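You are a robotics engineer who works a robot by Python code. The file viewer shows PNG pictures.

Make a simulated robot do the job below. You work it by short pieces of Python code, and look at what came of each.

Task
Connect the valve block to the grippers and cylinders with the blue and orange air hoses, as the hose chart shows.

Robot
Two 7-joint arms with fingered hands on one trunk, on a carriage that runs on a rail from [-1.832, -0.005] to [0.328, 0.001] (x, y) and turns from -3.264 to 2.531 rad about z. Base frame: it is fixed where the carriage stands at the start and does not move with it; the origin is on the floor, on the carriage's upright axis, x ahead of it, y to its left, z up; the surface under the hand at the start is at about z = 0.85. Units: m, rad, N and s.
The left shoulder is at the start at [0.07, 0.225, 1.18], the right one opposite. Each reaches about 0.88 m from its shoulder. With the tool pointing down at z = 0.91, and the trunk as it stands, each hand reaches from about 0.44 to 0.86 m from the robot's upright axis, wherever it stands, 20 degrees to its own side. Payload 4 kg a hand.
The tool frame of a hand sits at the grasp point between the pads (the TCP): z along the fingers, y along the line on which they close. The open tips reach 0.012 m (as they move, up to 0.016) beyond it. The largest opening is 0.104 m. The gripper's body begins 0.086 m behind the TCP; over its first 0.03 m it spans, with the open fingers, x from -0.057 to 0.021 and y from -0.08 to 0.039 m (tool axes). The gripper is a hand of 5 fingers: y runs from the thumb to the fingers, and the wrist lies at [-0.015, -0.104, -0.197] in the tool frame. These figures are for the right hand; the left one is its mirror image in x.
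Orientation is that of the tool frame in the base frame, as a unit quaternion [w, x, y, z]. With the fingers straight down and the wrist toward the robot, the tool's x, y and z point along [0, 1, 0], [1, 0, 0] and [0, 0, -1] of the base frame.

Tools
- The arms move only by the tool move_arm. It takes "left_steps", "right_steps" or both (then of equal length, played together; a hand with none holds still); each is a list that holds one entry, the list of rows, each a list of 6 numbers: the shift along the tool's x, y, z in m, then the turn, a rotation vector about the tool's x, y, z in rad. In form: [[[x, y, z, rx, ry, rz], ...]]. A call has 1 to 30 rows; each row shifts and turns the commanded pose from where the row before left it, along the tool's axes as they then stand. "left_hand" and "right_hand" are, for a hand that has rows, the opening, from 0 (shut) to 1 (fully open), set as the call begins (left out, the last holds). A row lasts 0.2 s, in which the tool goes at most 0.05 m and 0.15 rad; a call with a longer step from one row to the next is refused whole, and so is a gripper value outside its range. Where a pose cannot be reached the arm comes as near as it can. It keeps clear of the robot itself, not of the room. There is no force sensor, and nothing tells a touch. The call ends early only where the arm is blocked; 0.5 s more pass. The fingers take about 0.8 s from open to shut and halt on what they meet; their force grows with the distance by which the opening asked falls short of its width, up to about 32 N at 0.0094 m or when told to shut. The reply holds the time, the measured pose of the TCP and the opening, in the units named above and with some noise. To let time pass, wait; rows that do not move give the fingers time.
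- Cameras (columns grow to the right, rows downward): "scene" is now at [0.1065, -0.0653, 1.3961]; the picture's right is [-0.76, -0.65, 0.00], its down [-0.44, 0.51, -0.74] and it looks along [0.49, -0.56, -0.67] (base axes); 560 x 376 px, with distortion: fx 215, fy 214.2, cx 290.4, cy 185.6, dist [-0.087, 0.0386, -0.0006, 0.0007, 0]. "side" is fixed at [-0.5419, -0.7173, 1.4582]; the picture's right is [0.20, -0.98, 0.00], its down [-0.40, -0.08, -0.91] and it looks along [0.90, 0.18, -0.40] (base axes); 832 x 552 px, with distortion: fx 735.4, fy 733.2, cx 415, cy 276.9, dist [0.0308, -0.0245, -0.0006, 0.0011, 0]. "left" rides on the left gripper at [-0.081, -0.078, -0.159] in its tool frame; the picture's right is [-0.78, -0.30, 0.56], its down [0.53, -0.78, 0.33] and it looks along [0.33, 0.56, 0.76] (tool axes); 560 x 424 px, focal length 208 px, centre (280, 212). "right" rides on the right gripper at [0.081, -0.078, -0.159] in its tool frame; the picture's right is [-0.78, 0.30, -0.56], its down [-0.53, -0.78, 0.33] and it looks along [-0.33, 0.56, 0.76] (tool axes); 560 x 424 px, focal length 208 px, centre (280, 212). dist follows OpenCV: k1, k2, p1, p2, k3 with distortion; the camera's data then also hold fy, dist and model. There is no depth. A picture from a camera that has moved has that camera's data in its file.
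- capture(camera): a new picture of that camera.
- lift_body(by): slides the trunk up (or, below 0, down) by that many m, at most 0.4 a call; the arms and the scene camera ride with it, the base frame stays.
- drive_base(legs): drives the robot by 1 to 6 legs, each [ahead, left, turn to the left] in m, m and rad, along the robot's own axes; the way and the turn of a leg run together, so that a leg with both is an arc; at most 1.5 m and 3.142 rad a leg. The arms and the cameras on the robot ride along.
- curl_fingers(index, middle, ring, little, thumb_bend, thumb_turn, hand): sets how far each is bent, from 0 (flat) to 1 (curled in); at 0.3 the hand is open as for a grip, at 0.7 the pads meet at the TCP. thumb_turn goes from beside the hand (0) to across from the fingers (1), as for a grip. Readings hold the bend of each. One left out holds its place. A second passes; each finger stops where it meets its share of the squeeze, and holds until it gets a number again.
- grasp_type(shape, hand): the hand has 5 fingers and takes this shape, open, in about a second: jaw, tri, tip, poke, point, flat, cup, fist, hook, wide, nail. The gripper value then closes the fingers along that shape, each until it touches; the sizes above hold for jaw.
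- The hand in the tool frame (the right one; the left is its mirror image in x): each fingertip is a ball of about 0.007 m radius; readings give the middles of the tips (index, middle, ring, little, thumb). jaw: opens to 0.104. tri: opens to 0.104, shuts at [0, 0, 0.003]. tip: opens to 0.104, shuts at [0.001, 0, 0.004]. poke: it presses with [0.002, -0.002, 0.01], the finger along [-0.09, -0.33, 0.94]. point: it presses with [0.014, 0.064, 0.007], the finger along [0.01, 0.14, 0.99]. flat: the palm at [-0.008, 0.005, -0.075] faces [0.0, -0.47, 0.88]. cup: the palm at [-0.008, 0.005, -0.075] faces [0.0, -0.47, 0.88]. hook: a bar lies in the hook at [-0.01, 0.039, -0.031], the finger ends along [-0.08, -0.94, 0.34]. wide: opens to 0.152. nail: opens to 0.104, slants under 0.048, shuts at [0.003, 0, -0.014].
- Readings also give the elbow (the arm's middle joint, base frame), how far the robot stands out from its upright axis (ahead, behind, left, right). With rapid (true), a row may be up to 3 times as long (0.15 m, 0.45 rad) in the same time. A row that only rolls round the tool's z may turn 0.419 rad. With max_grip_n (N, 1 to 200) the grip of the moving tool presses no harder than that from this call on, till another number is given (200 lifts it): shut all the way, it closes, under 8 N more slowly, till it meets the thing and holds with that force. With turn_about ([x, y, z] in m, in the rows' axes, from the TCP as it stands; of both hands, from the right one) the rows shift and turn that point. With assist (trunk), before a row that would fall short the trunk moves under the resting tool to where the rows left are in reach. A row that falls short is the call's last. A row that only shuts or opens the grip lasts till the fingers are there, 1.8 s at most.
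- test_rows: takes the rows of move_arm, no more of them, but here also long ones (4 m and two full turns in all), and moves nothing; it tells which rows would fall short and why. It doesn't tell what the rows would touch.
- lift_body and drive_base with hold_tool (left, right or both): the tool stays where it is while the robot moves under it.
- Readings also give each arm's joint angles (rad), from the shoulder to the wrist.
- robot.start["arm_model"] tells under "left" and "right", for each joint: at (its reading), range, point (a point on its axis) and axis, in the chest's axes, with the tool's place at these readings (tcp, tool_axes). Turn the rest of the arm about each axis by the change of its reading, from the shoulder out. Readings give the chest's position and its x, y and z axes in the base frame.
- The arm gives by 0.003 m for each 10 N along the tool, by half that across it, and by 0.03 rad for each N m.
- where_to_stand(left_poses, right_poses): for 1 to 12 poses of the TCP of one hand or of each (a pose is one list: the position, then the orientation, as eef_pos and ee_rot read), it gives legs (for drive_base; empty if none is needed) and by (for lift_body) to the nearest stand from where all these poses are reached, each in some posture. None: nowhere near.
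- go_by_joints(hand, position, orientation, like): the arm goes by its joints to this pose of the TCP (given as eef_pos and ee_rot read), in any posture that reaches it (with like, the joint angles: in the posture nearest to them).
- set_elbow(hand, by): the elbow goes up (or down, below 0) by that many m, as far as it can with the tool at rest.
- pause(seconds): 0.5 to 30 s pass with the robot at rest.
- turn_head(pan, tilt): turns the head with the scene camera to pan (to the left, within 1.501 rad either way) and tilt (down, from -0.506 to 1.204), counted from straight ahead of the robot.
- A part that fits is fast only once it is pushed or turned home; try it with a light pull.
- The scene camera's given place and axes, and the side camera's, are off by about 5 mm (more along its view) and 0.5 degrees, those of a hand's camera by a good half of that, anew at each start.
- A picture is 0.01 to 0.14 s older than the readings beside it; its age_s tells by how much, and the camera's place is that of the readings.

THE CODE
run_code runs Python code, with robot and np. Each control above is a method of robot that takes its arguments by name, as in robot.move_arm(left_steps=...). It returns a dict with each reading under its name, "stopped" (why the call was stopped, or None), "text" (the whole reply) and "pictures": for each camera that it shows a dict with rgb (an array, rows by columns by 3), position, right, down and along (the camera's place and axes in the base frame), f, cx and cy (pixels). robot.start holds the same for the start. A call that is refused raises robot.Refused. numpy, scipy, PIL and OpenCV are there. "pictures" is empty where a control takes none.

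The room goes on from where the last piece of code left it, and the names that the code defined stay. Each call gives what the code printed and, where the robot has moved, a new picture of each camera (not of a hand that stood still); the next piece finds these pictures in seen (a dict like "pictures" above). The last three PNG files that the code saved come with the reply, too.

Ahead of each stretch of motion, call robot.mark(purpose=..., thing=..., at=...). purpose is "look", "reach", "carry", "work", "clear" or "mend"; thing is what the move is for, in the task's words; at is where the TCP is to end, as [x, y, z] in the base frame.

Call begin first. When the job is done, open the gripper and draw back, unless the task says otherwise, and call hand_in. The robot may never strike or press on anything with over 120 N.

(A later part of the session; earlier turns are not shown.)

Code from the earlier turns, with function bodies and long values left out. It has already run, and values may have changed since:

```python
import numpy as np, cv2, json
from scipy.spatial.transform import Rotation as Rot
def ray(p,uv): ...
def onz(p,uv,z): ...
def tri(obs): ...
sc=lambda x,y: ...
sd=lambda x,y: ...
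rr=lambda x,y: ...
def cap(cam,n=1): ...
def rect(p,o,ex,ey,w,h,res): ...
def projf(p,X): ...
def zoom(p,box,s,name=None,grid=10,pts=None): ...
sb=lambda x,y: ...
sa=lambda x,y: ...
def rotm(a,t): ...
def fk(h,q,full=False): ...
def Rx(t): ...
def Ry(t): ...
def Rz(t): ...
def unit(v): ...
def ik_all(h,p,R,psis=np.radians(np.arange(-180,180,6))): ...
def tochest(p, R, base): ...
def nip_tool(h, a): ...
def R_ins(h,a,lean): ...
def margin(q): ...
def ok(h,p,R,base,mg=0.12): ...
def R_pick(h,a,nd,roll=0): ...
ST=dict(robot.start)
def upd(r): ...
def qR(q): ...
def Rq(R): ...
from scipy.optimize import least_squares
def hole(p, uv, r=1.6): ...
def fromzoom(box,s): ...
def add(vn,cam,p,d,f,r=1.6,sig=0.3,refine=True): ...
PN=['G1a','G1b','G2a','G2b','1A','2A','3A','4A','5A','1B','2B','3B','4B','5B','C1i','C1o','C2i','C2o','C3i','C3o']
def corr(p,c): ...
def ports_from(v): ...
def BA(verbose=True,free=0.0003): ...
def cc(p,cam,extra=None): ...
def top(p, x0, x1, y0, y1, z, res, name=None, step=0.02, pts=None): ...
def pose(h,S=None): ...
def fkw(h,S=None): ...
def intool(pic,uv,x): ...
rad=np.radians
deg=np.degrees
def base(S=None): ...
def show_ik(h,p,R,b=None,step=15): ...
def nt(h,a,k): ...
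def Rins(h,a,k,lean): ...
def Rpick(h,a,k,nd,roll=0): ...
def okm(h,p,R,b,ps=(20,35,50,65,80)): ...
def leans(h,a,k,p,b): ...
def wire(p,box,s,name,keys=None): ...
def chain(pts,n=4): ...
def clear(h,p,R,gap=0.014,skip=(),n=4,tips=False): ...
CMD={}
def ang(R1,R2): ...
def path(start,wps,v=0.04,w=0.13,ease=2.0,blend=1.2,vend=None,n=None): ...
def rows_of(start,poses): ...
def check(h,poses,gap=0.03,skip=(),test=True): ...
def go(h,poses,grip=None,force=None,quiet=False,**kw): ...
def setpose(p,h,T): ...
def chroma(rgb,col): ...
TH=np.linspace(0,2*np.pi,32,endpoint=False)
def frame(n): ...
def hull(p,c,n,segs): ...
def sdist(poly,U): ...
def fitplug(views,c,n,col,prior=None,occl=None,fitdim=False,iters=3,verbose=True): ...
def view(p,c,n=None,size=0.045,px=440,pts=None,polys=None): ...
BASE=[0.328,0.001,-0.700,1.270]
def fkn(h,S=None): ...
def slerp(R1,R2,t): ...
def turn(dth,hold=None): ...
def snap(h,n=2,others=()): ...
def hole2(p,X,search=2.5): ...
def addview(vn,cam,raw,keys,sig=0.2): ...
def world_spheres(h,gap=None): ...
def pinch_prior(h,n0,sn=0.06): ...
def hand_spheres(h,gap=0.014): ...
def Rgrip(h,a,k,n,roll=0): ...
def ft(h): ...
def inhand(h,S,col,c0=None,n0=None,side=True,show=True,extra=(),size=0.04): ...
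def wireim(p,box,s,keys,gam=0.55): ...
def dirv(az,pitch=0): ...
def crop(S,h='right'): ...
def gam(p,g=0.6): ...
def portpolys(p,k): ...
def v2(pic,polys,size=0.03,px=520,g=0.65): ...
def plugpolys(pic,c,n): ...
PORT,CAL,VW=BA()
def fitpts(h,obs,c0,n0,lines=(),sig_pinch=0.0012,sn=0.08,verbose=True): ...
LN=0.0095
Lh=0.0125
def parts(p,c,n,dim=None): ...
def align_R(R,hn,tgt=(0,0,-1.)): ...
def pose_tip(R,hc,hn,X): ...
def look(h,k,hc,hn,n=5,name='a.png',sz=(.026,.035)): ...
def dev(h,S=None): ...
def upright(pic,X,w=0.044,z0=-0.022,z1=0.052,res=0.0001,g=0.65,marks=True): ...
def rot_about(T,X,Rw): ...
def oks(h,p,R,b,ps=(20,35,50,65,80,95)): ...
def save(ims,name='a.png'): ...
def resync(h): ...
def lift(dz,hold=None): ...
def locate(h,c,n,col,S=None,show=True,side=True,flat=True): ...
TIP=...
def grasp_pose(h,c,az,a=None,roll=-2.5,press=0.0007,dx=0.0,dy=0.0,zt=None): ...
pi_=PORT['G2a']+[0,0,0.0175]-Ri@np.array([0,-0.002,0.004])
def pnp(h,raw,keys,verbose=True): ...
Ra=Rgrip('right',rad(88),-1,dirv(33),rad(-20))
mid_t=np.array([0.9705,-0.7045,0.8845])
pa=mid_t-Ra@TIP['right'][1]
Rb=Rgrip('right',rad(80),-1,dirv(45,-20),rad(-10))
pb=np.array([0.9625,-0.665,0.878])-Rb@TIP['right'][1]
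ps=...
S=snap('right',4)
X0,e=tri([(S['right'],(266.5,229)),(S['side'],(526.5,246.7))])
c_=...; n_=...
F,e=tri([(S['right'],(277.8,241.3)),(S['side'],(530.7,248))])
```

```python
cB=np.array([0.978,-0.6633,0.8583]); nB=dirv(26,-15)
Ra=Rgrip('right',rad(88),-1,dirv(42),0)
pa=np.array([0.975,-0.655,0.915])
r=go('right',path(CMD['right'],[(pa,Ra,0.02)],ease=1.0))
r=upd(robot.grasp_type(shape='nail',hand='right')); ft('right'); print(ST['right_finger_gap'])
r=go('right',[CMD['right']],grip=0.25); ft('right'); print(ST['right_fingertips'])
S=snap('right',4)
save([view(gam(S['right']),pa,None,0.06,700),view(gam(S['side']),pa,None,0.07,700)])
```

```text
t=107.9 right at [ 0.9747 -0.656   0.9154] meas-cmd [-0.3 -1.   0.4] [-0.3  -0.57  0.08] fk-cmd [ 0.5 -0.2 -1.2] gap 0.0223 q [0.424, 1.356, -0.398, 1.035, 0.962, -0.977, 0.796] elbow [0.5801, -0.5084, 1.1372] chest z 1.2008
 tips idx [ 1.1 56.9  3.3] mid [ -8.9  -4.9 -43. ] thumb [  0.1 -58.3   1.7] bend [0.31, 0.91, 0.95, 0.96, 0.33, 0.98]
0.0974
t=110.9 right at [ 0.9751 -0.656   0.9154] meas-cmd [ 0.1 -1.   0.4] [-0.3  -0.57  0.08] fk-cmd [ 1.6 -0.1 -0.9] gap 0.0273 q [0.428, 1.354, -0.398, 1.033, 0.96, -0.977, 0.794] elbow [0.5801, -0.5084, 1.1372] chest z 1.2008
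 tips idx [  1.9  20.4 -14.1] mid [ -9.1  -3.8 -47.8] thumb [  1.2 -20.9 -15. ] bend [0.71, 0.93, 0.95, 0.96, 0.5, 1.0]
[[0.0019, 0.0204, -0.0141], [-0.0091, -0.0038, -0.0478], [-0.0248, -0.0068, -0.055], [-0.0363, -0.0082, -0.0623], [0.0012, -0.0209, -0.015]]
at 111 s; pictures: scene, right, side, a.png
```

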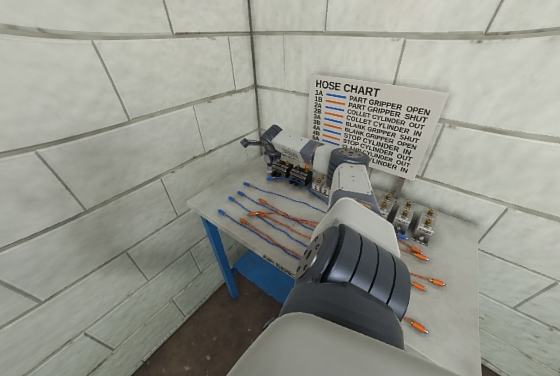

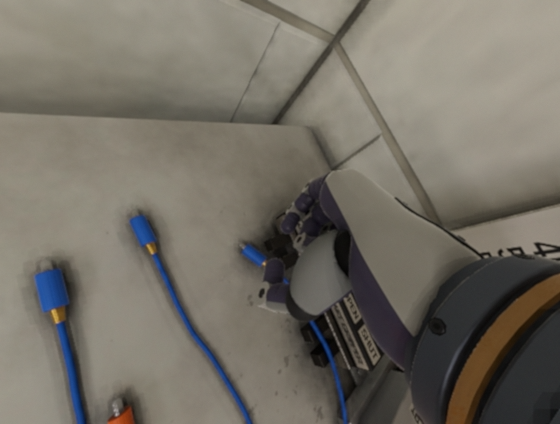

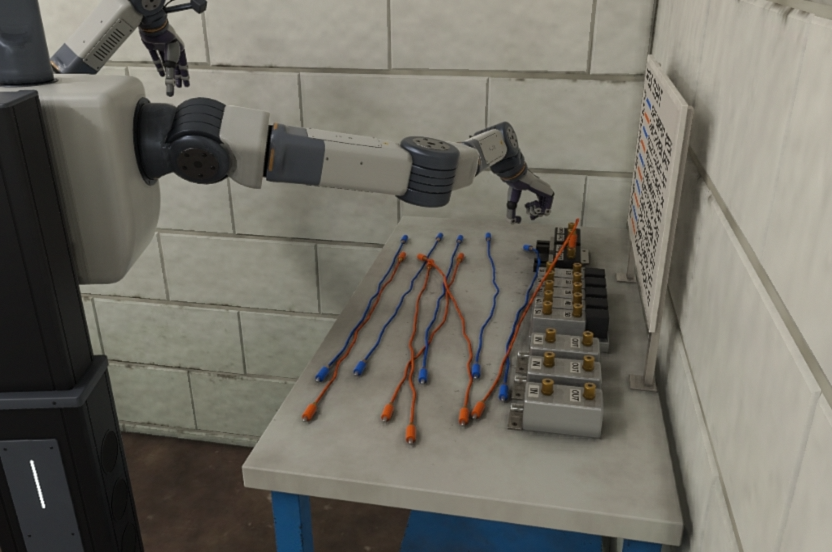

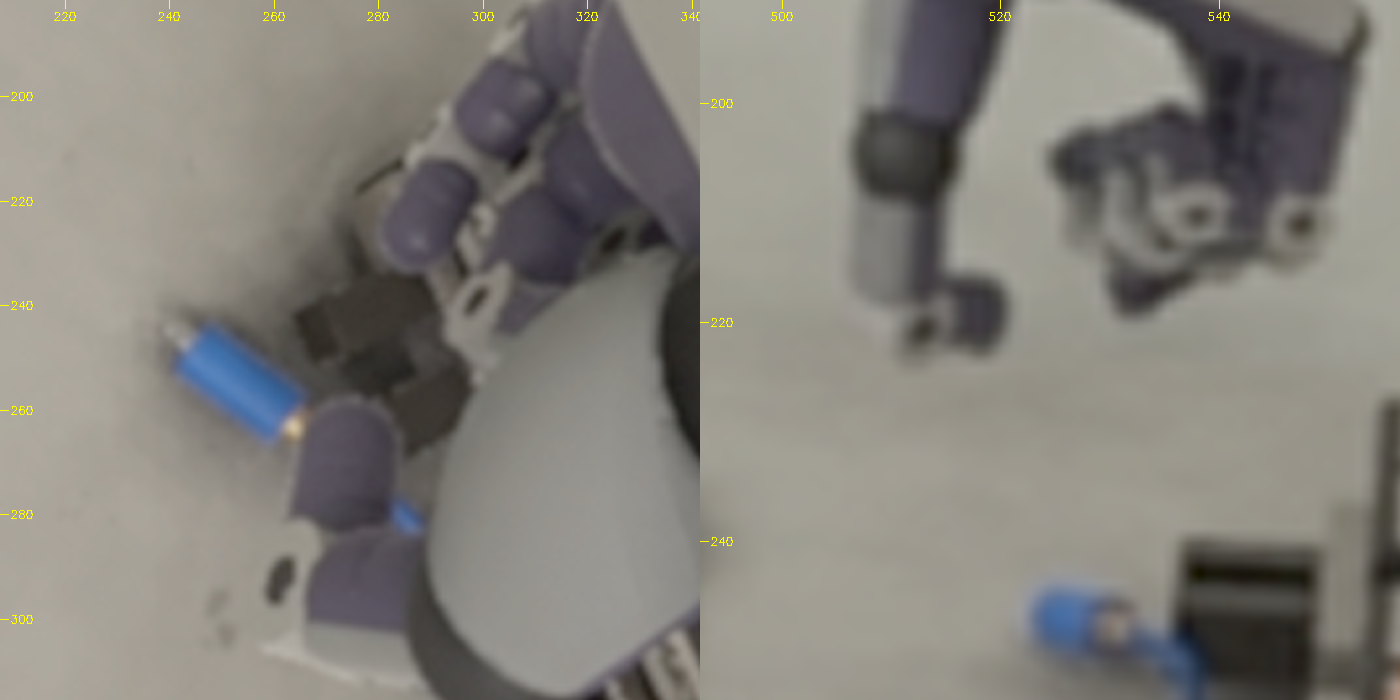

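```python
tri_spheres=hand_spheres
def hand_spheres(h,gap=0.014):
    S,names=tri_spheres(h,gap)
    if ST[h+'_shape']!='nail': return S,names
    e=(gap-0.014)/2; keep=[i for i,n in enumerate(names) if n not in('index','thumb','mid')]
    parts={'index':chain([(0.002,0.014+e,-0.014,.007),(0.004,0.027+e,-0.020,.008),(0.008,0.041+.6*e,-0.040,.009),(0.012,0.022,-0.083,.011)]),
    'thumb':chain([(0.001,-0.014-e,-0.015,.0075),(0,-0.033-e,-0.017,.009),(0,-0.040-.6*e,-0.053,.011),(0,-0.036,-0.095,.017)]),
    'mid':chain([(-0.0095,-0.004,-0.047,.007),(-0.010,0.002,-0.035,.008),(-0.010,0.030,-0.034,.009),(-0.008,0.025,-0.083,.011)])}
    S2=np.vstack(list(parts.values())); n2=sum([[k]*len(v) for k,v in parts.items()],[])
    if h=='left': S2=S2*[-1,1,1,1]
    return np.vstack([S2,S[keep]]),n2+[names[i] for i in keep]
Sp=world_spheres('right',0.0273)
def drawS(p,Sp,c,size,px=600):
    polys=[]
    for s_ in Sp:
        z=(s_[:3]-p['position'])@p['along']
        if z>0.05 and s_[3]<0.02: polys.append(projf(p,s_[:3])[0]+np.stack([np.cos(TH),np.sin(TH)],1)*s_[3]*p['f']/z)
    return view(gam(p),c,None,size,px,polys=polys)
save([drawS(S['right'],Sp[:26],pa+[0,0,.02],0.06,700),drawS(S['side'],Sp[:65],pa+[0,0,.02],0.07,700)])
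cB,nB=fitplug([(S['right'],1),(S['side'],0.6)],cB,nB,'b',iters=5,occl=Sp); print(deg(np.arcsin(nB[2])))
for az in(35,45,55,65):
  for s_ in(0.0,0.005):
    R=Rgrip('right',rad(88),-1,dirv(az),0); it=cB+nB*s_+dirv(26-90)*0.0145; it[2]=0.8575; p=it-R@np.array([0.002,0.018,-0.014])
    print(az,s_,clear('right',p,R,0.022,n=2))
```

```text
plug [ 0.9785 -0.6625  0.8589] [ 0.8456  0.3436 -0.4084] az 22.1 sd mm [0.31 0.33 0.61] deg [1.9 3.4] rms 0.07 
-24.107371100635817
35 0.0 [(-0.0066, 'G1jaw', 'mid'), (0.0033, 'table', 'thumb')]
35 0.005 [(-0.0066, 'G1jaw', 'mid'), (0.0033, 'table', 'thumb')]
45 0.0 [(-0.0066, 'G1jaw', 'mid'), (0.001, 'G1', 'little')]
45 0.005 [(-0.0066, 'G1jaw', 'mid'), (0.0027, 'G1', 'little')]
55 0.0 [(-0.0066, 'G1jaw', 'mid'), (-0.0046, 'G1', 'little')]
55 0.005 [(-0.0061, 'G1jaw', 'mid'), (-0.003, 'G1', 'little')]
65 0.0 [(-0.0083, 'G1', 'little'), (-0.0064, 'G1jaw', 'mid')]
65 0.005 [(-0.0071, 'G1', 'little'), (-0.0061, 'G1jaw', 'mid')]
at 111 s; pictures: a.png
```

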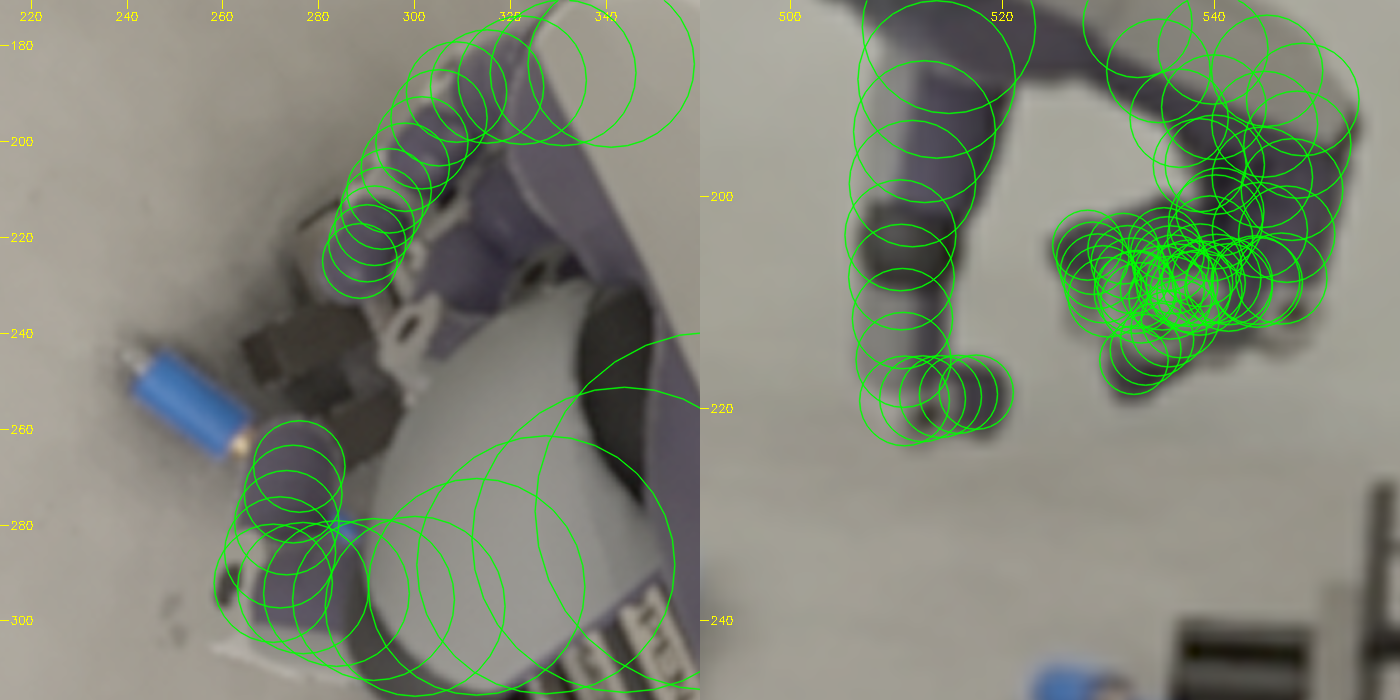

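```python
for az in(25,35,45):
 for a_ in(80,90,100):
  for roll in(0,-8):
    R=Rgrip('right',rad(a_),-1,dirv(az,-22),rad(roll)); it=cB+nB*0.002+dirv(22-90)*0.0148; it[2]=0.859+(0.003 if roll else 0); p=it-R@np.array([0.002,0.018,-0.014])
    print(az,a_,roll,clear('right',p,R,0.022,n=3),len(oks('right',p,R,BASE)))
```

```text
25 80 0 [(-0.0049, 'G1jaw', 'index'), (0.005, 'table', 'thumb'), (0.0162, 'G1', 'index')] 9
25 80 -8 [(-0.0045, 'G1jaw', 'index'), (0.0015, 'table', 'thumb'), (0.0203, 'G1', 'index')] 8
25 90 0 [(-0.0043, 'G1jaw', 'index'), (0.0051, 'table', 'thumb'), (0.0179, 'G1', 'index')] 8
25 90 -8 [(-0.0038, 'G1jaw', 'index'), (0.0017, 'table', 'thumb'), (0.0219, 'G1', 'index')] 9
25 100 0 [(-0.0037, 'G1jaw', 'index'), (0.0051, 'table', 'index'), (0.0194, 'G1', 'index')] 0
25 100 -8 [(-0.0032, 'G1jaw', 'index'), (0.0018, 'table', 'thumb'), (0.0233, 'G1', 'index')] 8
35 80 0 [(-0.0033, 'G1jaw', 'index'), (0.005, 'table', 'thumb'), (0.0142, 'G1', 'little')] 9
35 80 -8 [(-0.0029, 'G1jaw', 'index'), (0.0015, 'table', 'thumb'), (0.0174, 'G1', 'little')] 8
35 90 0 [(-0.0028, 'G1jaw', 'index'), (0.0051, 'table', 'thumb'), (0.0184, 'G1', 'ring')] 8
35 90 -8 [(-0.0023, 'G1jaw', 'index'), (0.0017, 'table', 'thumb'), (0.0215, 'G1', 'ring')] 8
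35 100 0 [(-0.0025, 'G1jaw', 'index'), (0.0051, 'table', 'index'), (0.022, 'G1', 'ring')] 9
35 100 -8 [(-0.002, 'G1jaw', 'index'), (0.0018, 'table', 'thumb'), (0.0259, 'G1', 'ring')] 8
45 80 0 [(-0.0026, 'G1jaw', 'mid'), (0.005, 'table', 'thumb'), (0.0089, 'G1', 'little')] 9
45 80 -8 [(-0.0016, 'G1jaw', 'index'), (0.0015, 'table', 'thumb'), (0.0119, 'G1', 'little')] 9
45 90 0 [(-0.0016, 'G1jaw', 'index'), (0.0051, 'table', 'thumb'), (0.0163, 'G1', 'little')] 9
45 90 -8 [(-0.0011, 'G1jaw', 'index'), (0.0017, 'table', 'thumb'), (0.0195, 'G1', 'ring')] 8
45 100 0 [(-0.0013, 'G1jaw', 'index'), (0.0051, 'table', 'index'), (0.0213, 'G1', 'ring')] 8
45 100 -8 [(-0.0008, 'G1jaw', 'index'), (0.0018, 'table', 'thumb'), (0.0246, 'G1', 'ring')] 8
at 111 s; pictures: none, as the robot has not moved
```

```python
Ra=Rgrip('right',rad(90),-1,dirv(45,-20),0); it=cB+nB*0.011+dirv(22-90)*0.0145; it[2]=0.8592; pa=it-Ra@np.array([0.002,0.0185,-0.014])
print(clear('right',pa,Ra,0.023,n=3))
Rb=Rgrip('right',rad(84),-1,dirv(35,-12),0); itb=it+[-0.008,0.024,0]; pb=itb-Rb@np.array([0.002,0.0185,-0.014]); print(clear('right',pb,Rb,0.023,n=3))
ps=path(CMD['right'],[(pa+[0,0,0.014],Ra,0.015),(pa,Ra,0.008),(pb,Rb,0.01)],ease=1.0)
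r=go('right',ps,grip=0.22); ft('right'); print(dev('right'))
S=snap('right',4)
c_,n_=fitplug([(S['right'],1),(S['side'],0.6)],itb+dirv(35+90)*0.0135-dirv(35)*0.005+[0,0,-0.002],dirv(35,-12),'b',iters=5,occl=world_spheres('right')); print(deg(np.arcsin(n_[2])))
save([view(gam(S['right']),c_,n_,0.05,640),view(gam(S['side']),c_,n_,0.06,640)])
```

```text
[(0.0015, 'G1jaw', 'mid'), (0.0053, 'table', 'thumb'), (0.0183, 'G1', 'little')]
[(0.0051, 'table', 'thumb'), (0.0111, 'G1jaw', 'ring'), (0.0391, 'G1', 'little')]
t=113.4 right at [ 0.9729 -0.6356  0.8454] meas-cmd [ 1.135  -0.6005 -0.0858] [-0.29 -0.32 -0.03] fk-cmd [ 0.7 -1.   0.8] gap 0.0226 q [0.522, 1.19, -0.508, 0.976, 0.67, -1.091, 0.981] elbow [0.607, -0.4829, 1.0921] chest z 1.2038
 tips idx [  3.7  18.4 -12.8] mid [ -9.1  -3.8 -47.8] thumb [  1.7 -19.3 -15.2] bend [0.71, 0.93, 0.95, 0.96, 0.5, 1.0]
(array([-1. , -2.2, -0.9]), array([-0.33, -0.22, -0.24]))
plug [ 0.9706 -0.6437  0.8584] [ 0.7834  0.4973 -0.3727] az 32.4 sd mm [0.51 0.56 0.52] deg [2.7 3.5] rms 0.07 
-21.881125069355658
at 114 s; pictures: scene, right, side, a.png
```

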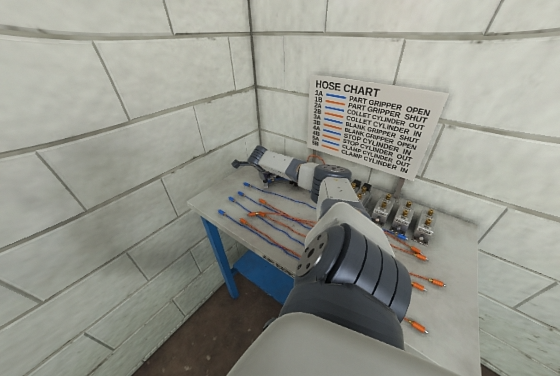

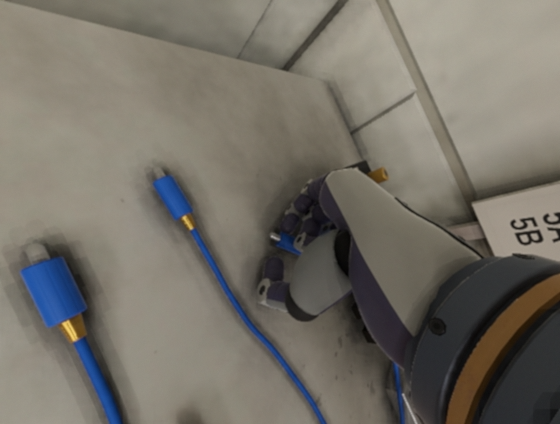

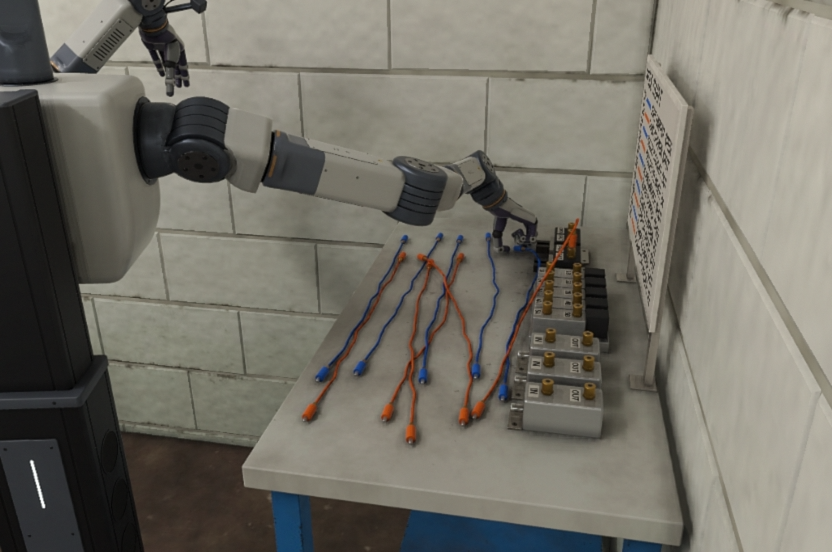

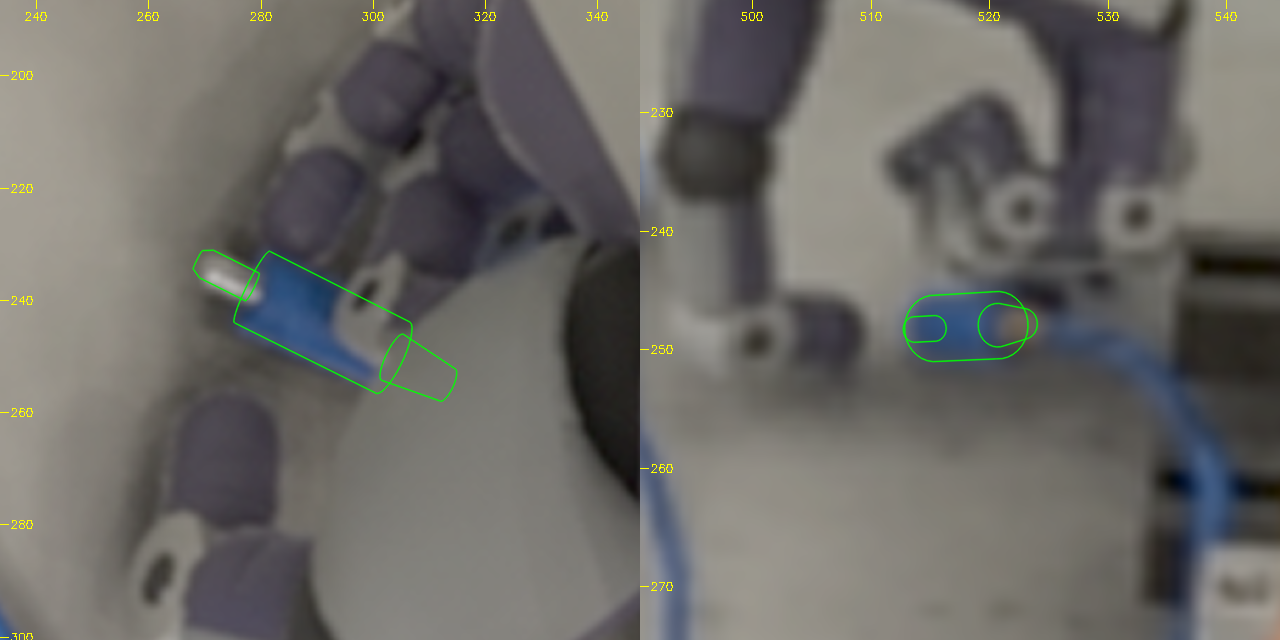

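```python
Rg=Rgrip('right',rad(77),-1,dirv(33,-20),0); pg=c_-[0,0,0.0010]-Rg@np.array([0.003,0.003,-0.0145]); print(clear('right',pg,Rg,0.023,n=3))
r=go('right',path(CMD['right'],[(pg,Rg,0.006)],ease=1.0)); ft('right'); print(dev('right'))
r=go('right',[CMD['right']],grip=0.0,force=8); ft('right'); print(dev('right'))
S1=snap('right')
robot.mark(purpose='carry',thing='blue air hose to PART GRIPPER OPEN',at=[float(x) for x in pi_])
r=go('right',[(pg+[0,0,z],Rg) for z in(0.004,0.011,0.019,0.027,0.033)]); ft('right')
S=snap('right')
def crop(S,h='right'):
    q=gam(S[h],0.7); y0=220; x0=250 if ST[h+'_shape']=='nail' else 240
    return zoom(q,(x0,y0,x0+65,y0+65) if h=='right' else (560-x0-65,y0,560-x0,y0+65),8,grid=10)
save([crop(S1),crop(S),view(gam(S['side']),CMD['right'][0]+[0,0,.015],None,0.04,520)])
```

```text
[(0.003, 'table', 'thumb'), (0.0035, 'G1jaw', 'mid'), (0.0317, 'G1', 'little')]
t=114.9 right at [ 0.9662 -0.6419  0.8431] meas-cmd [ 1.1672  1.8372 -0.311 ] [-0.41 -0.42  0.35] fk-cmd [2.1 2.2 1.2] gap 0.0226 q [0.525, 1.189, -0.511, 0.962, 0.656, -1.105, 0.993] elbow [0.6084, -0.4798, 1.0949] chest z 1.2025
 tips idx [  3.7  18.4 -12.8] mid [ -8.7  -4.2 -47.8] thumb [  1.7 -19.5 -14.9] bend [0.71, 0.94, 0.95, 0.96, 0.5, 1.0]
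(array([ 0.5, -0.5,  0.3]), array([-0.41, -0.4 ,  0.21]))
t=116.5 right at [ 0.966  -0.6449  0.8437] meas-cmd [ 0.9672 -1.1628  0.289 ] [-0.31 -0.39  0.2 ] fk-cmd [ 1.8  0.  -0.9] gap 0.0083 q [0.524, 1.19, -0.51, 0.958, 0.658, -1.105, 0.993] elbow [0.6048, -0.4845, 1.0947] chest z 1.2011
 tips idx [  3.6  10.3 -14.1] mid [ -9.8  -5.  -53.5] thumb [  3.1 -12.7 -15.7] bend [0.75, 0.98, 0.99, 1.0, 0.5, 1.0]
(array([-0.7, -2.2,  0.1]), array([-0.36, -0.35, -0.07]))
t=118.0 right at [ 0.9646 -0.6442  0.8756] meas-cmd [-0.4328 -0.4628 -0.811 ] [-0.21 -0.37 -0.03] fk-cmd [ 1.   0.2 -2.1] gap 0.0081 q [0.532, 1.237, -0.489, 1.018, 0.686, -1.166, 0.979] elbow [0.601, -0.4881, 1.1092] chest z 1.2011
 tips idx [  3.   10.4 -13.7] mid [ -8.9  -4.1 -54.7] thumb [  3.1 -12.7 -15.7] bend [0.74, 0.98, 1.0, 1.0, 0.5, 1.0]
at 118 s; pictures: scene, right, side, a.png
```

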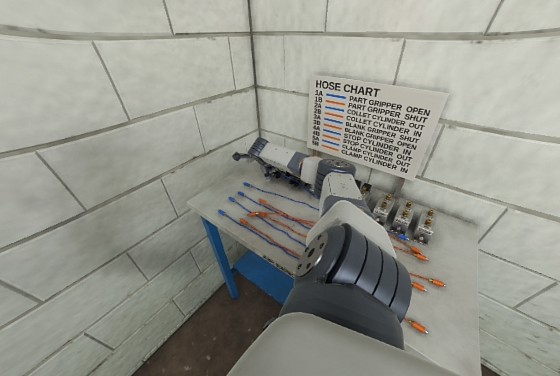

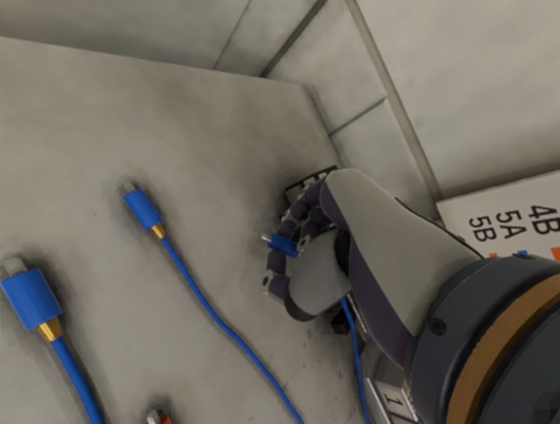

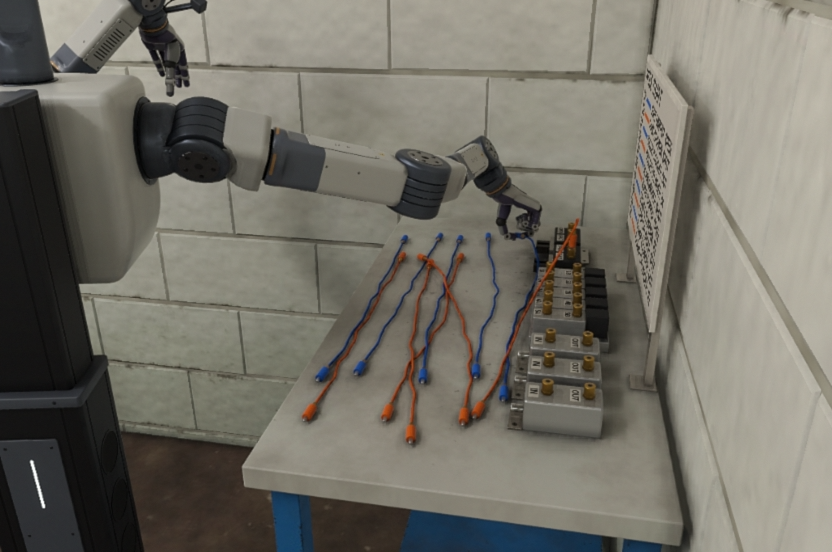

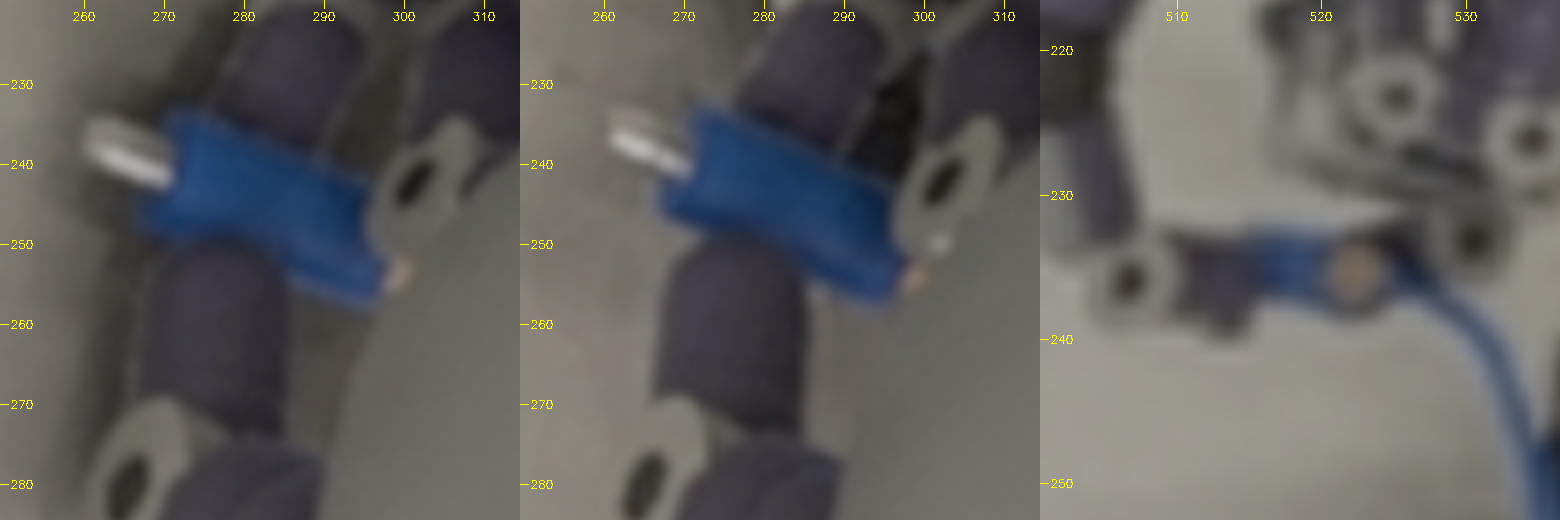

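```python
def pinchpt(h):
    f=np.array(ST[h+'_fingertips']); return (f[0]+f[4])/2 if ST[h+'_shape']!='tri' else (f[0]+f[1])/4+f[4]/2
def inhand(h,S,col,hn0,hc0=None,sn=0.1,side=0.5,show=True):
    p,R=CMD[h]; m=p+R@(pinchpt(h)+[0,0.0006,0]); c0=m if hc0 is None else p+R@hc0; n0=R@hn0
    def prior(c,n):
        d=m-c; d=d-n*(d@n); return np.r_[(d@R[:,1])/0.001,(d@R[:,2])/0.0015,(n-n0)/sn]
    occ=world_spheres(h,0.010); occ[:,3]-=0.001
    vs=[(S[h],1)]+([(S['side'],side)] if side else [])
    c,n=fitplug(vs,c0,n0,col,prior=prior,occl=occ,iters=4)
    hc,hn=R.T@(c-p),R.T@n; print(' in hand mm',(hc*1e3).round(1),'n',hn.round(3),'a',deg(np.arctan2(abs(hn[0]),hn[2])).round(1))
    if show: save([view(gam(S[h]),c,n,0.03,520),view(gam(S['side']),c,n,0.04,520)],'b.png')
    return hc,hn
HC,HN=inhand('right',S,'b',nt('right',rad(77),-1),side=0,show=False)
S1=S
Ri=Rins('right',rad(77),-1,rad(58)); Ti=pose_tip(Ri,HC,HN,PORT['G2a']-[0,0,0.005]); print(clear('right',*Ti,0.01,skip=('G2a',)),len(oks('right',*Ti,BASE)))
p0,R0=CMD['right']
ps=path(CMD['right'],[(np.array([0.95,-0.655,0.915]),slerp(R0,Ri,0.3),0.02),(np.array([0.905,-0.705,0.97]),slerp(R0,Ri,0.95),0.02)],w=0.10)
check('right',ps,0.011,test=False)
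r=go('right',ps); ft('right')
S=snap('right')
save([crop(S1),crop(S),view(gam(S['side']),CMD['right'][0],None,0.06,520)])
```

```text
plug [ 0.9682 -0.641   0.8926] [ 0.7718  0.5309 -0.35  ] az 34.5 sd mm [1.73 1.55 1.3 ] deg [2.5 5.2] rms 0.04 
 in hand mm [  2.2  -0.5 -16.5] n [ 0.972 -0.025  0.233] a 76.5
[(0.0077, 'G2b', 'thumb'), (0.0085, 'G1b', 'index'), (0.0207, 'table', 'cam'), (0.0271, 'G1', 'index')] 6
15 rows; clearance [((0.0241, 'G1jaw', 'index'), 0), ((0.0288, 'G1jaw', 'index'), 1), ((0.036, 'G1jaw', 'index'), 2)]
t=121.4 right at [ 0.9051 -0.7063  0.9684] meas-cmd [ 0.1 -1.3 -1.6] [-0.21 -0.18 -0.13] fk-cmd [ 0.8  0.9 -2.7] gap 0.008 q [0.672, 1.265, -0.867, 1.15, 0.051, -1.491, 0.428] elbow [0.6072, -0.4925, 1.1189] chest z 1.2011
 tips idx [  3.3  10.4 -13.9] mid [ -8.9  -4.1 -54.7] thumb [  2.2 -14.1 -15.1] bend [0.75, 0.98, 1.0, 1.0, 0.5, 1.0]
at 122 s; pictures: scene, right, side, a.png
```

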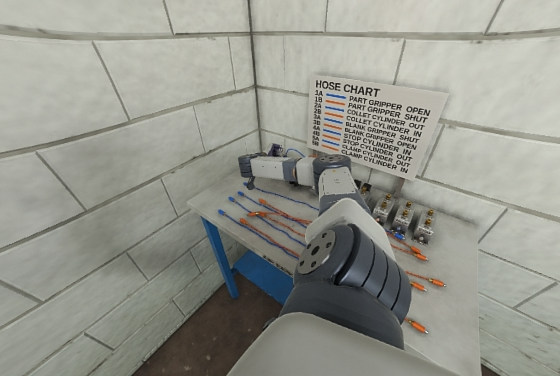

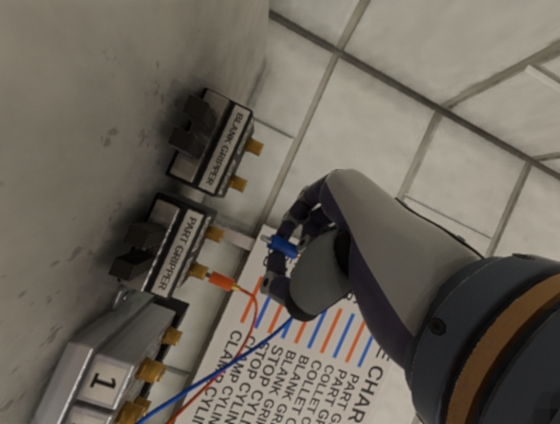

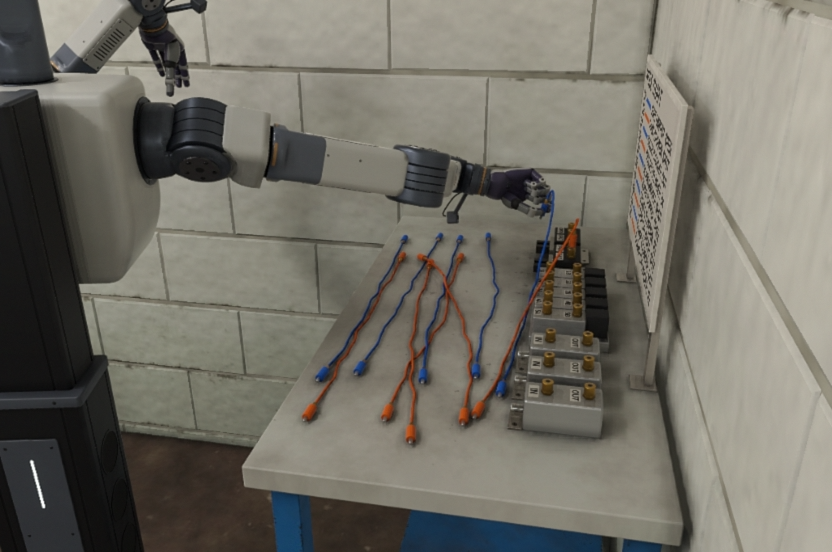

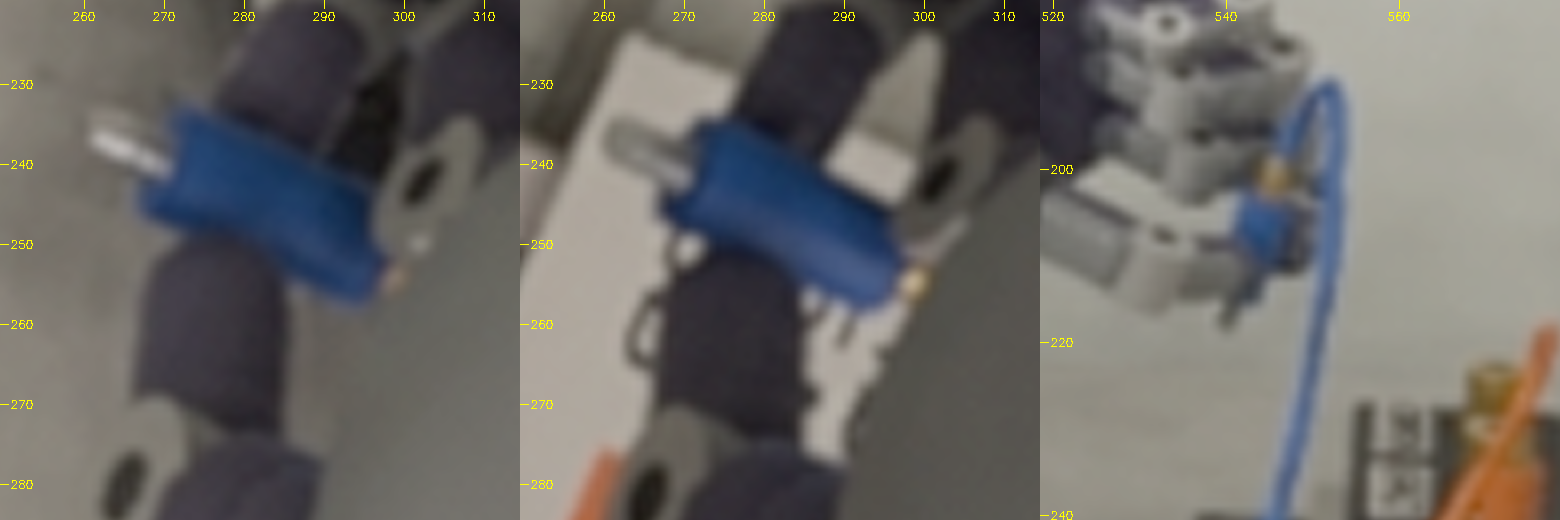

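```python
def brass(rgb):
    f=rgb.astype(float); S=f.sum(-1)+20; b=(f[...,0]-f[...,2])/S; o=(f[...,0]-f[...,1])/S; return np.clip((b-0.07)/0.17,0,1),o
def portfit(p,k,search=3.0):
    X=PORT[k]; poly=hull(p,X,np.array([0,0,1.]),[(0,0.0071),(-0.014,0.0071)])
    H,W=p['rgb'].shape[:2]; lo=np.floor(poly.min(0)-6).astype(int); hi=np.ceil(poly.max(0)+6).astype(int)
    if (lo<0).any() or hi[0]>=W or hi[1]>=H or (X-p['position'])@p['along']<0.05: return None
    Xg,Yg=np.meshgrid(np.arange(lo[0],hi[0]+1),np.arange(lo[1],hi[1]+1)); U=np.stack([Xg.ravel(),Yg.ravel()],1).astype(float)
    m,o=brass(p['rgb'][Yg.ravel(),Xg.ravel()]); t=projf(p,X)[0]; bt=projf(p,X-[0,0,0.0095])[0]; ax=unit(t-bt); d=np.zeros(2)
    for it in range(4):
        use=(np.abs(sdist(poly+d,U))<(3.5 if it<2 else 2))&((U-bt-d)@ax>0)&(o<0.2)
        for k2 in PN:
            if k2!=k and np.linalg.norm(PORT[k2]-X)<0.1 and (PORT[k2]-p['position'])@p['along']>0.03: use&=sdist(hull(p,PORT[k2],np.array([0,0,1.]),[(0,0.0075),(-0.02,0.0085)])+d,U)>1.0
        if use.sum()<12: return None
        f=lambda x:m[use]-1/(1+np.exp(np.clip(sdist(poly+x,U[use])/(0.7 if it<2 else 0.42),-30,30)))
        s=least_squares(f,d,jac=lambda x:np.stack([(f(x+e*.03)-f(x-e*.03))/.06 for e in np.eye(2)],1),loss='soft_l1',f_scale=0.3); d=s.x
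    rms=np.sqrt((s.fun**2).mean()); J=s.jac.T@s.jac
    if np.linalg.norm(d)>search*2 or rms>0.22 or np.linalg.eigvalsh(J)[0]<0.5: return None
    return t+d,J,rms,d
def handfix(h,pic,keys=None,verbose=True,st=0.002,sr=0.003):
    """true hand pose T from the ports seen by its camera"""
    T=pic['T']; raw=setpose(pic,h,T); q=cc(raw,h); ob_=[]
    for k in keys or [k for k in PN if np.linalg.norm(PORT[k]-q['position'])<0.33]:
        r_=portfit(q,k)
        if r_ is not None: ob_.append((k,)+r_)
    def mk(x): return (T[0]+x[:3]*1e-3,Rot.from_rotvec(x[3:]*1e-3).as_matrix()@T[1])
    def res(x):
        q=cc(setpose(pic,h,mk(x)),h); o=[x[:3]*1e-3/st,x[3:]*1e-3/sr]
        for k,uv,J,rms,d in ob_:
            sg=0.15+0.0003*208/np.linalg.norm(PORT[k]-q['position']); Lw=np.linalg.cholesky(np.linalg.inv(np.linalg.inv(J)*0.15+np.eye(2)*sg**2)); o.append(Lw.T@(projf(q,PORT[k])[0]-uv))
        return np.concatenate(o)
    s=least_squares(res,np.zeros(6),loss='soft_l1',f_scale=1.5,jac=lambda x:np.stack([(res(x+e*.02)-res(x-e*.02))/.04 for e in np.eye(6)],1))
    T2=mk(s.x); q2=cc(setpose(pic,h,T2),h)
    if verbose: print('handfix',s.x[:3].round(1),deg(s.x[3:]*1e-3).round(2),[(k,(projf(q2,PORT[k])[0]-uv).round(1).tolist()) for k,uv,*_ in ob_])
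    return T2,q2
S=snap('right',6); S['side']=cc(cap('side',12),'side',VW['side'])
T2,q2=handfix('right',S['right'])
def heldfit(h,T,q,side,col,hc0,hn0,pts=(),wside=0.5,sn=0.25,occ_scale=0.001):
    p,R=T; m=p+R@(pinchpt(h)+[0,0.0006,0]); c0=p+R@hc0; n0=R@hn0
    def prior(c,n):
        d=m-c; d=d-n*(d@n); o=[(d@R[:,1])/0.0012,(d@R[:,2])/0.002]+list((n-n0)/sn)
        for pic,s,uv,sg in pts:
            e=projf(pic,c+n*s)[0]; o+=[(e[i]-uv[i])/sg for i in(0,1) if uv[i] is not None]
        return np.array(o)
    Sp,_=hand_spheres(h,0.010); occ=np.c_[Sp[:,:3]@R.T+p,Sp[:,3]-occ_scale]
    c,n=fitplug([(q,1)]+([(side,wside)] if wside else []),c0,n0,col,prior=prior,occl=occ,iters=4)
    hc,hn=R.T@(c-p),R.T@n; print(' in hand mm',(hc*1e3).round(1),'n',hn.round(3),'a',deg(np.arctan2(abs(hn[0]),hn[2])).round(1),'tip',c+n*(Lh+LN))
    return hc,hn,c,n
LN=0.010
HC,HN,c,n=heldfit('right',T2,q2,S['side'],'b',HC,HN,pts=[(S['side'],Lh+LN-0.002,(540,217.3),0.3),(S['side'],-Lh-0.005,(545.5,200.7),0.3)])
save([view(gam(q2),c,n,0.03,640),view(gam(S['side']),c,n,0.04,640)])
```

```text
handfix [-0.1  0.3 -0.4] [ 0.   -0.1  -0.06] [('G1a', [0.2, 0.2]), ('G1b', [0.1, 0.0]), ('G2a', [-0.1, -0.1]), ('G2b', [-0.2, -0.4]), ('1B', [0.0, 0.2])]
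plug [ 0.912  -0.6919  0.9729] [ 0.1141  0.2315 -0.9661] az 63.8 sd mm [0.25 0.35 0.53] deg [1.3 2. ] rms 0.07 
 in hand mm [  1.   -1.  -14.9] n [ 0.999 -0.045  0.029] a 88.4 tip [ 0.9146 -0.6867  0.9512]
at 122 s; pictures: a.png
```

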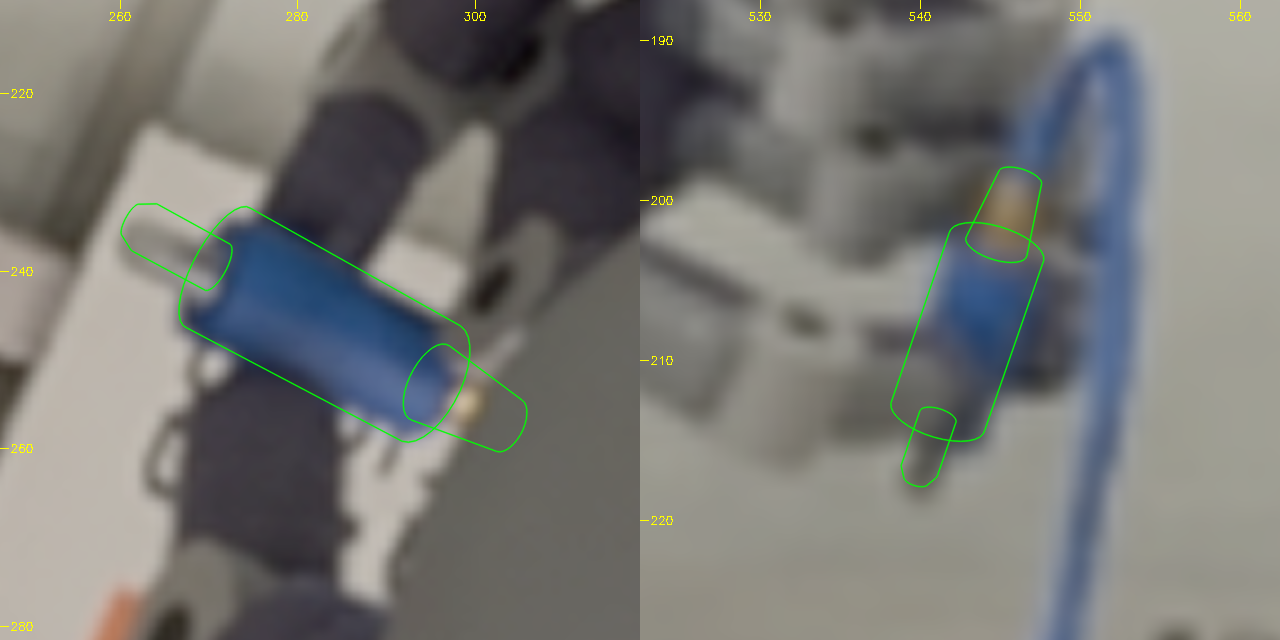

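```python
Ri=Rins('right',rad(80),-1,rad(58))
tg=pose_tip(Ri,HC,HN,PORT['G2a']+[0,0,0.006]); print(clear('right',*tg,0.01,skip=('G2a',)),Ri@HN)
ps=path(CMD['right'],[(tg[0]+[0.002,0.008,0.012],Ri,0.015),(tg[0],Ri,0.008)],ease=1.5)
r=go('right',ps); ft('right')
def aim(h,k,col,hc,hn,pts=(),S=None,wside=0.5,sn=0.15):
    if S is None:
        S=snap(h,6); S['side']=cc(cap('side',12),'side',VW['side'])
    T2,q2=handfix(h,S[h]); hc,hn,c,n=heldfit(h,T2,q2,S['side'],col,hc,hn,pts,wside,sn)
    tip=c+n*(Lh+LN); print(' tip-port mm',((tip-PORT[k])*1e3).round(1),'tilt',deg(np.arccos(-n[2])).round(1))
    ims=[]
    for pic in(q2,S['side']):
        im=upright(pic,PORT[k],w=0.040,z0=-0.012,z1=0.052); ims.append(im.copy())
        d=PORT[k]-pic['position']; d[2]=0; d=unit(d); ex=np.array([d[1],-d[0],0])
        for nm,poly in parts(pic,c,n).items():
            if nm=='hose': continue
            Q=[]
            for uv in poly:
                o,dd=ray(pic,uv); X=o+dd*((PORT[k]-o)@d)/(dd@d)-PORT[k]; Q.append([(X@ex+0.02)/1e-4,(0.052-X[2])/1e-4])
            cv2.polylines(im,[np.array(Q).round().astype(np.int32)],True,(0,255,0),1,cv2.LINE_AA)
        ims.append(im)
    save(ims); S['T']=T2; S['q']=q2
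    return hc,hn,c,n,S
HC,HN,c,n,S=aim('right','G2a','b',HC,HN)
```

```text
[(0.0066, 'G2b', 'thumb'), (0.0174, 'G1b', 'index'), (0.0223, 'table', 'cam'), (0.0362, 'G1', 'index')] [ 0.0389  0.1469 -0.9884]
t=123.6 right at [ 0.8788 -0.7702  0.9437] meas-cmd [-0.4163 -0.4634 -0.094 ] [-0.25 -0.34 -0.03] fk-cmd [ 1.7  1.  -1.9] gap 0.0078 q [0.592, 1.265, -0.908, 0.97, -0.007, -1.309, 0.469] elbow [0.6028, -0.4926, 1.1135] chest z 1.2012
 tips idx [  3.3  10.4 -13.9] mid [ -8.9  -4.1 -54.7] thumb [  2.2 -14.1 -15.1] bend [0.75, 0.98, 1.0, 1.0, 0.5, 1.0]
handfix [ 1.   0.3 -1.1] [ 0.   -0.31 -0.04] [('G1a', [0.2, 0.2]), ('G1b', [0.3, 0.1]), ('G2a', [0.2, -0.0]), ('G2b', [-0.7, -0.7]), ('1B', [-0.1, 0.1])]
plug [ 0.8887 -0.7423  0.9402] [ 0.0336  0.5524 -0.8329] az 86.5 sd mm [0.38 1.32 1.28] deg [2.9 8.9] rms 0.11 
 in hand mm [  7.3  -7.2 -26.7] n [ 0.904 -0.268 -0.332] a 110.1 tip [ 0.8895 -0.7298  0.9215]
 tip-port mm [ 2.3 23.4  4.2] tilt 33.6
at 124 s; pictures: scene, right, side, a.png
```

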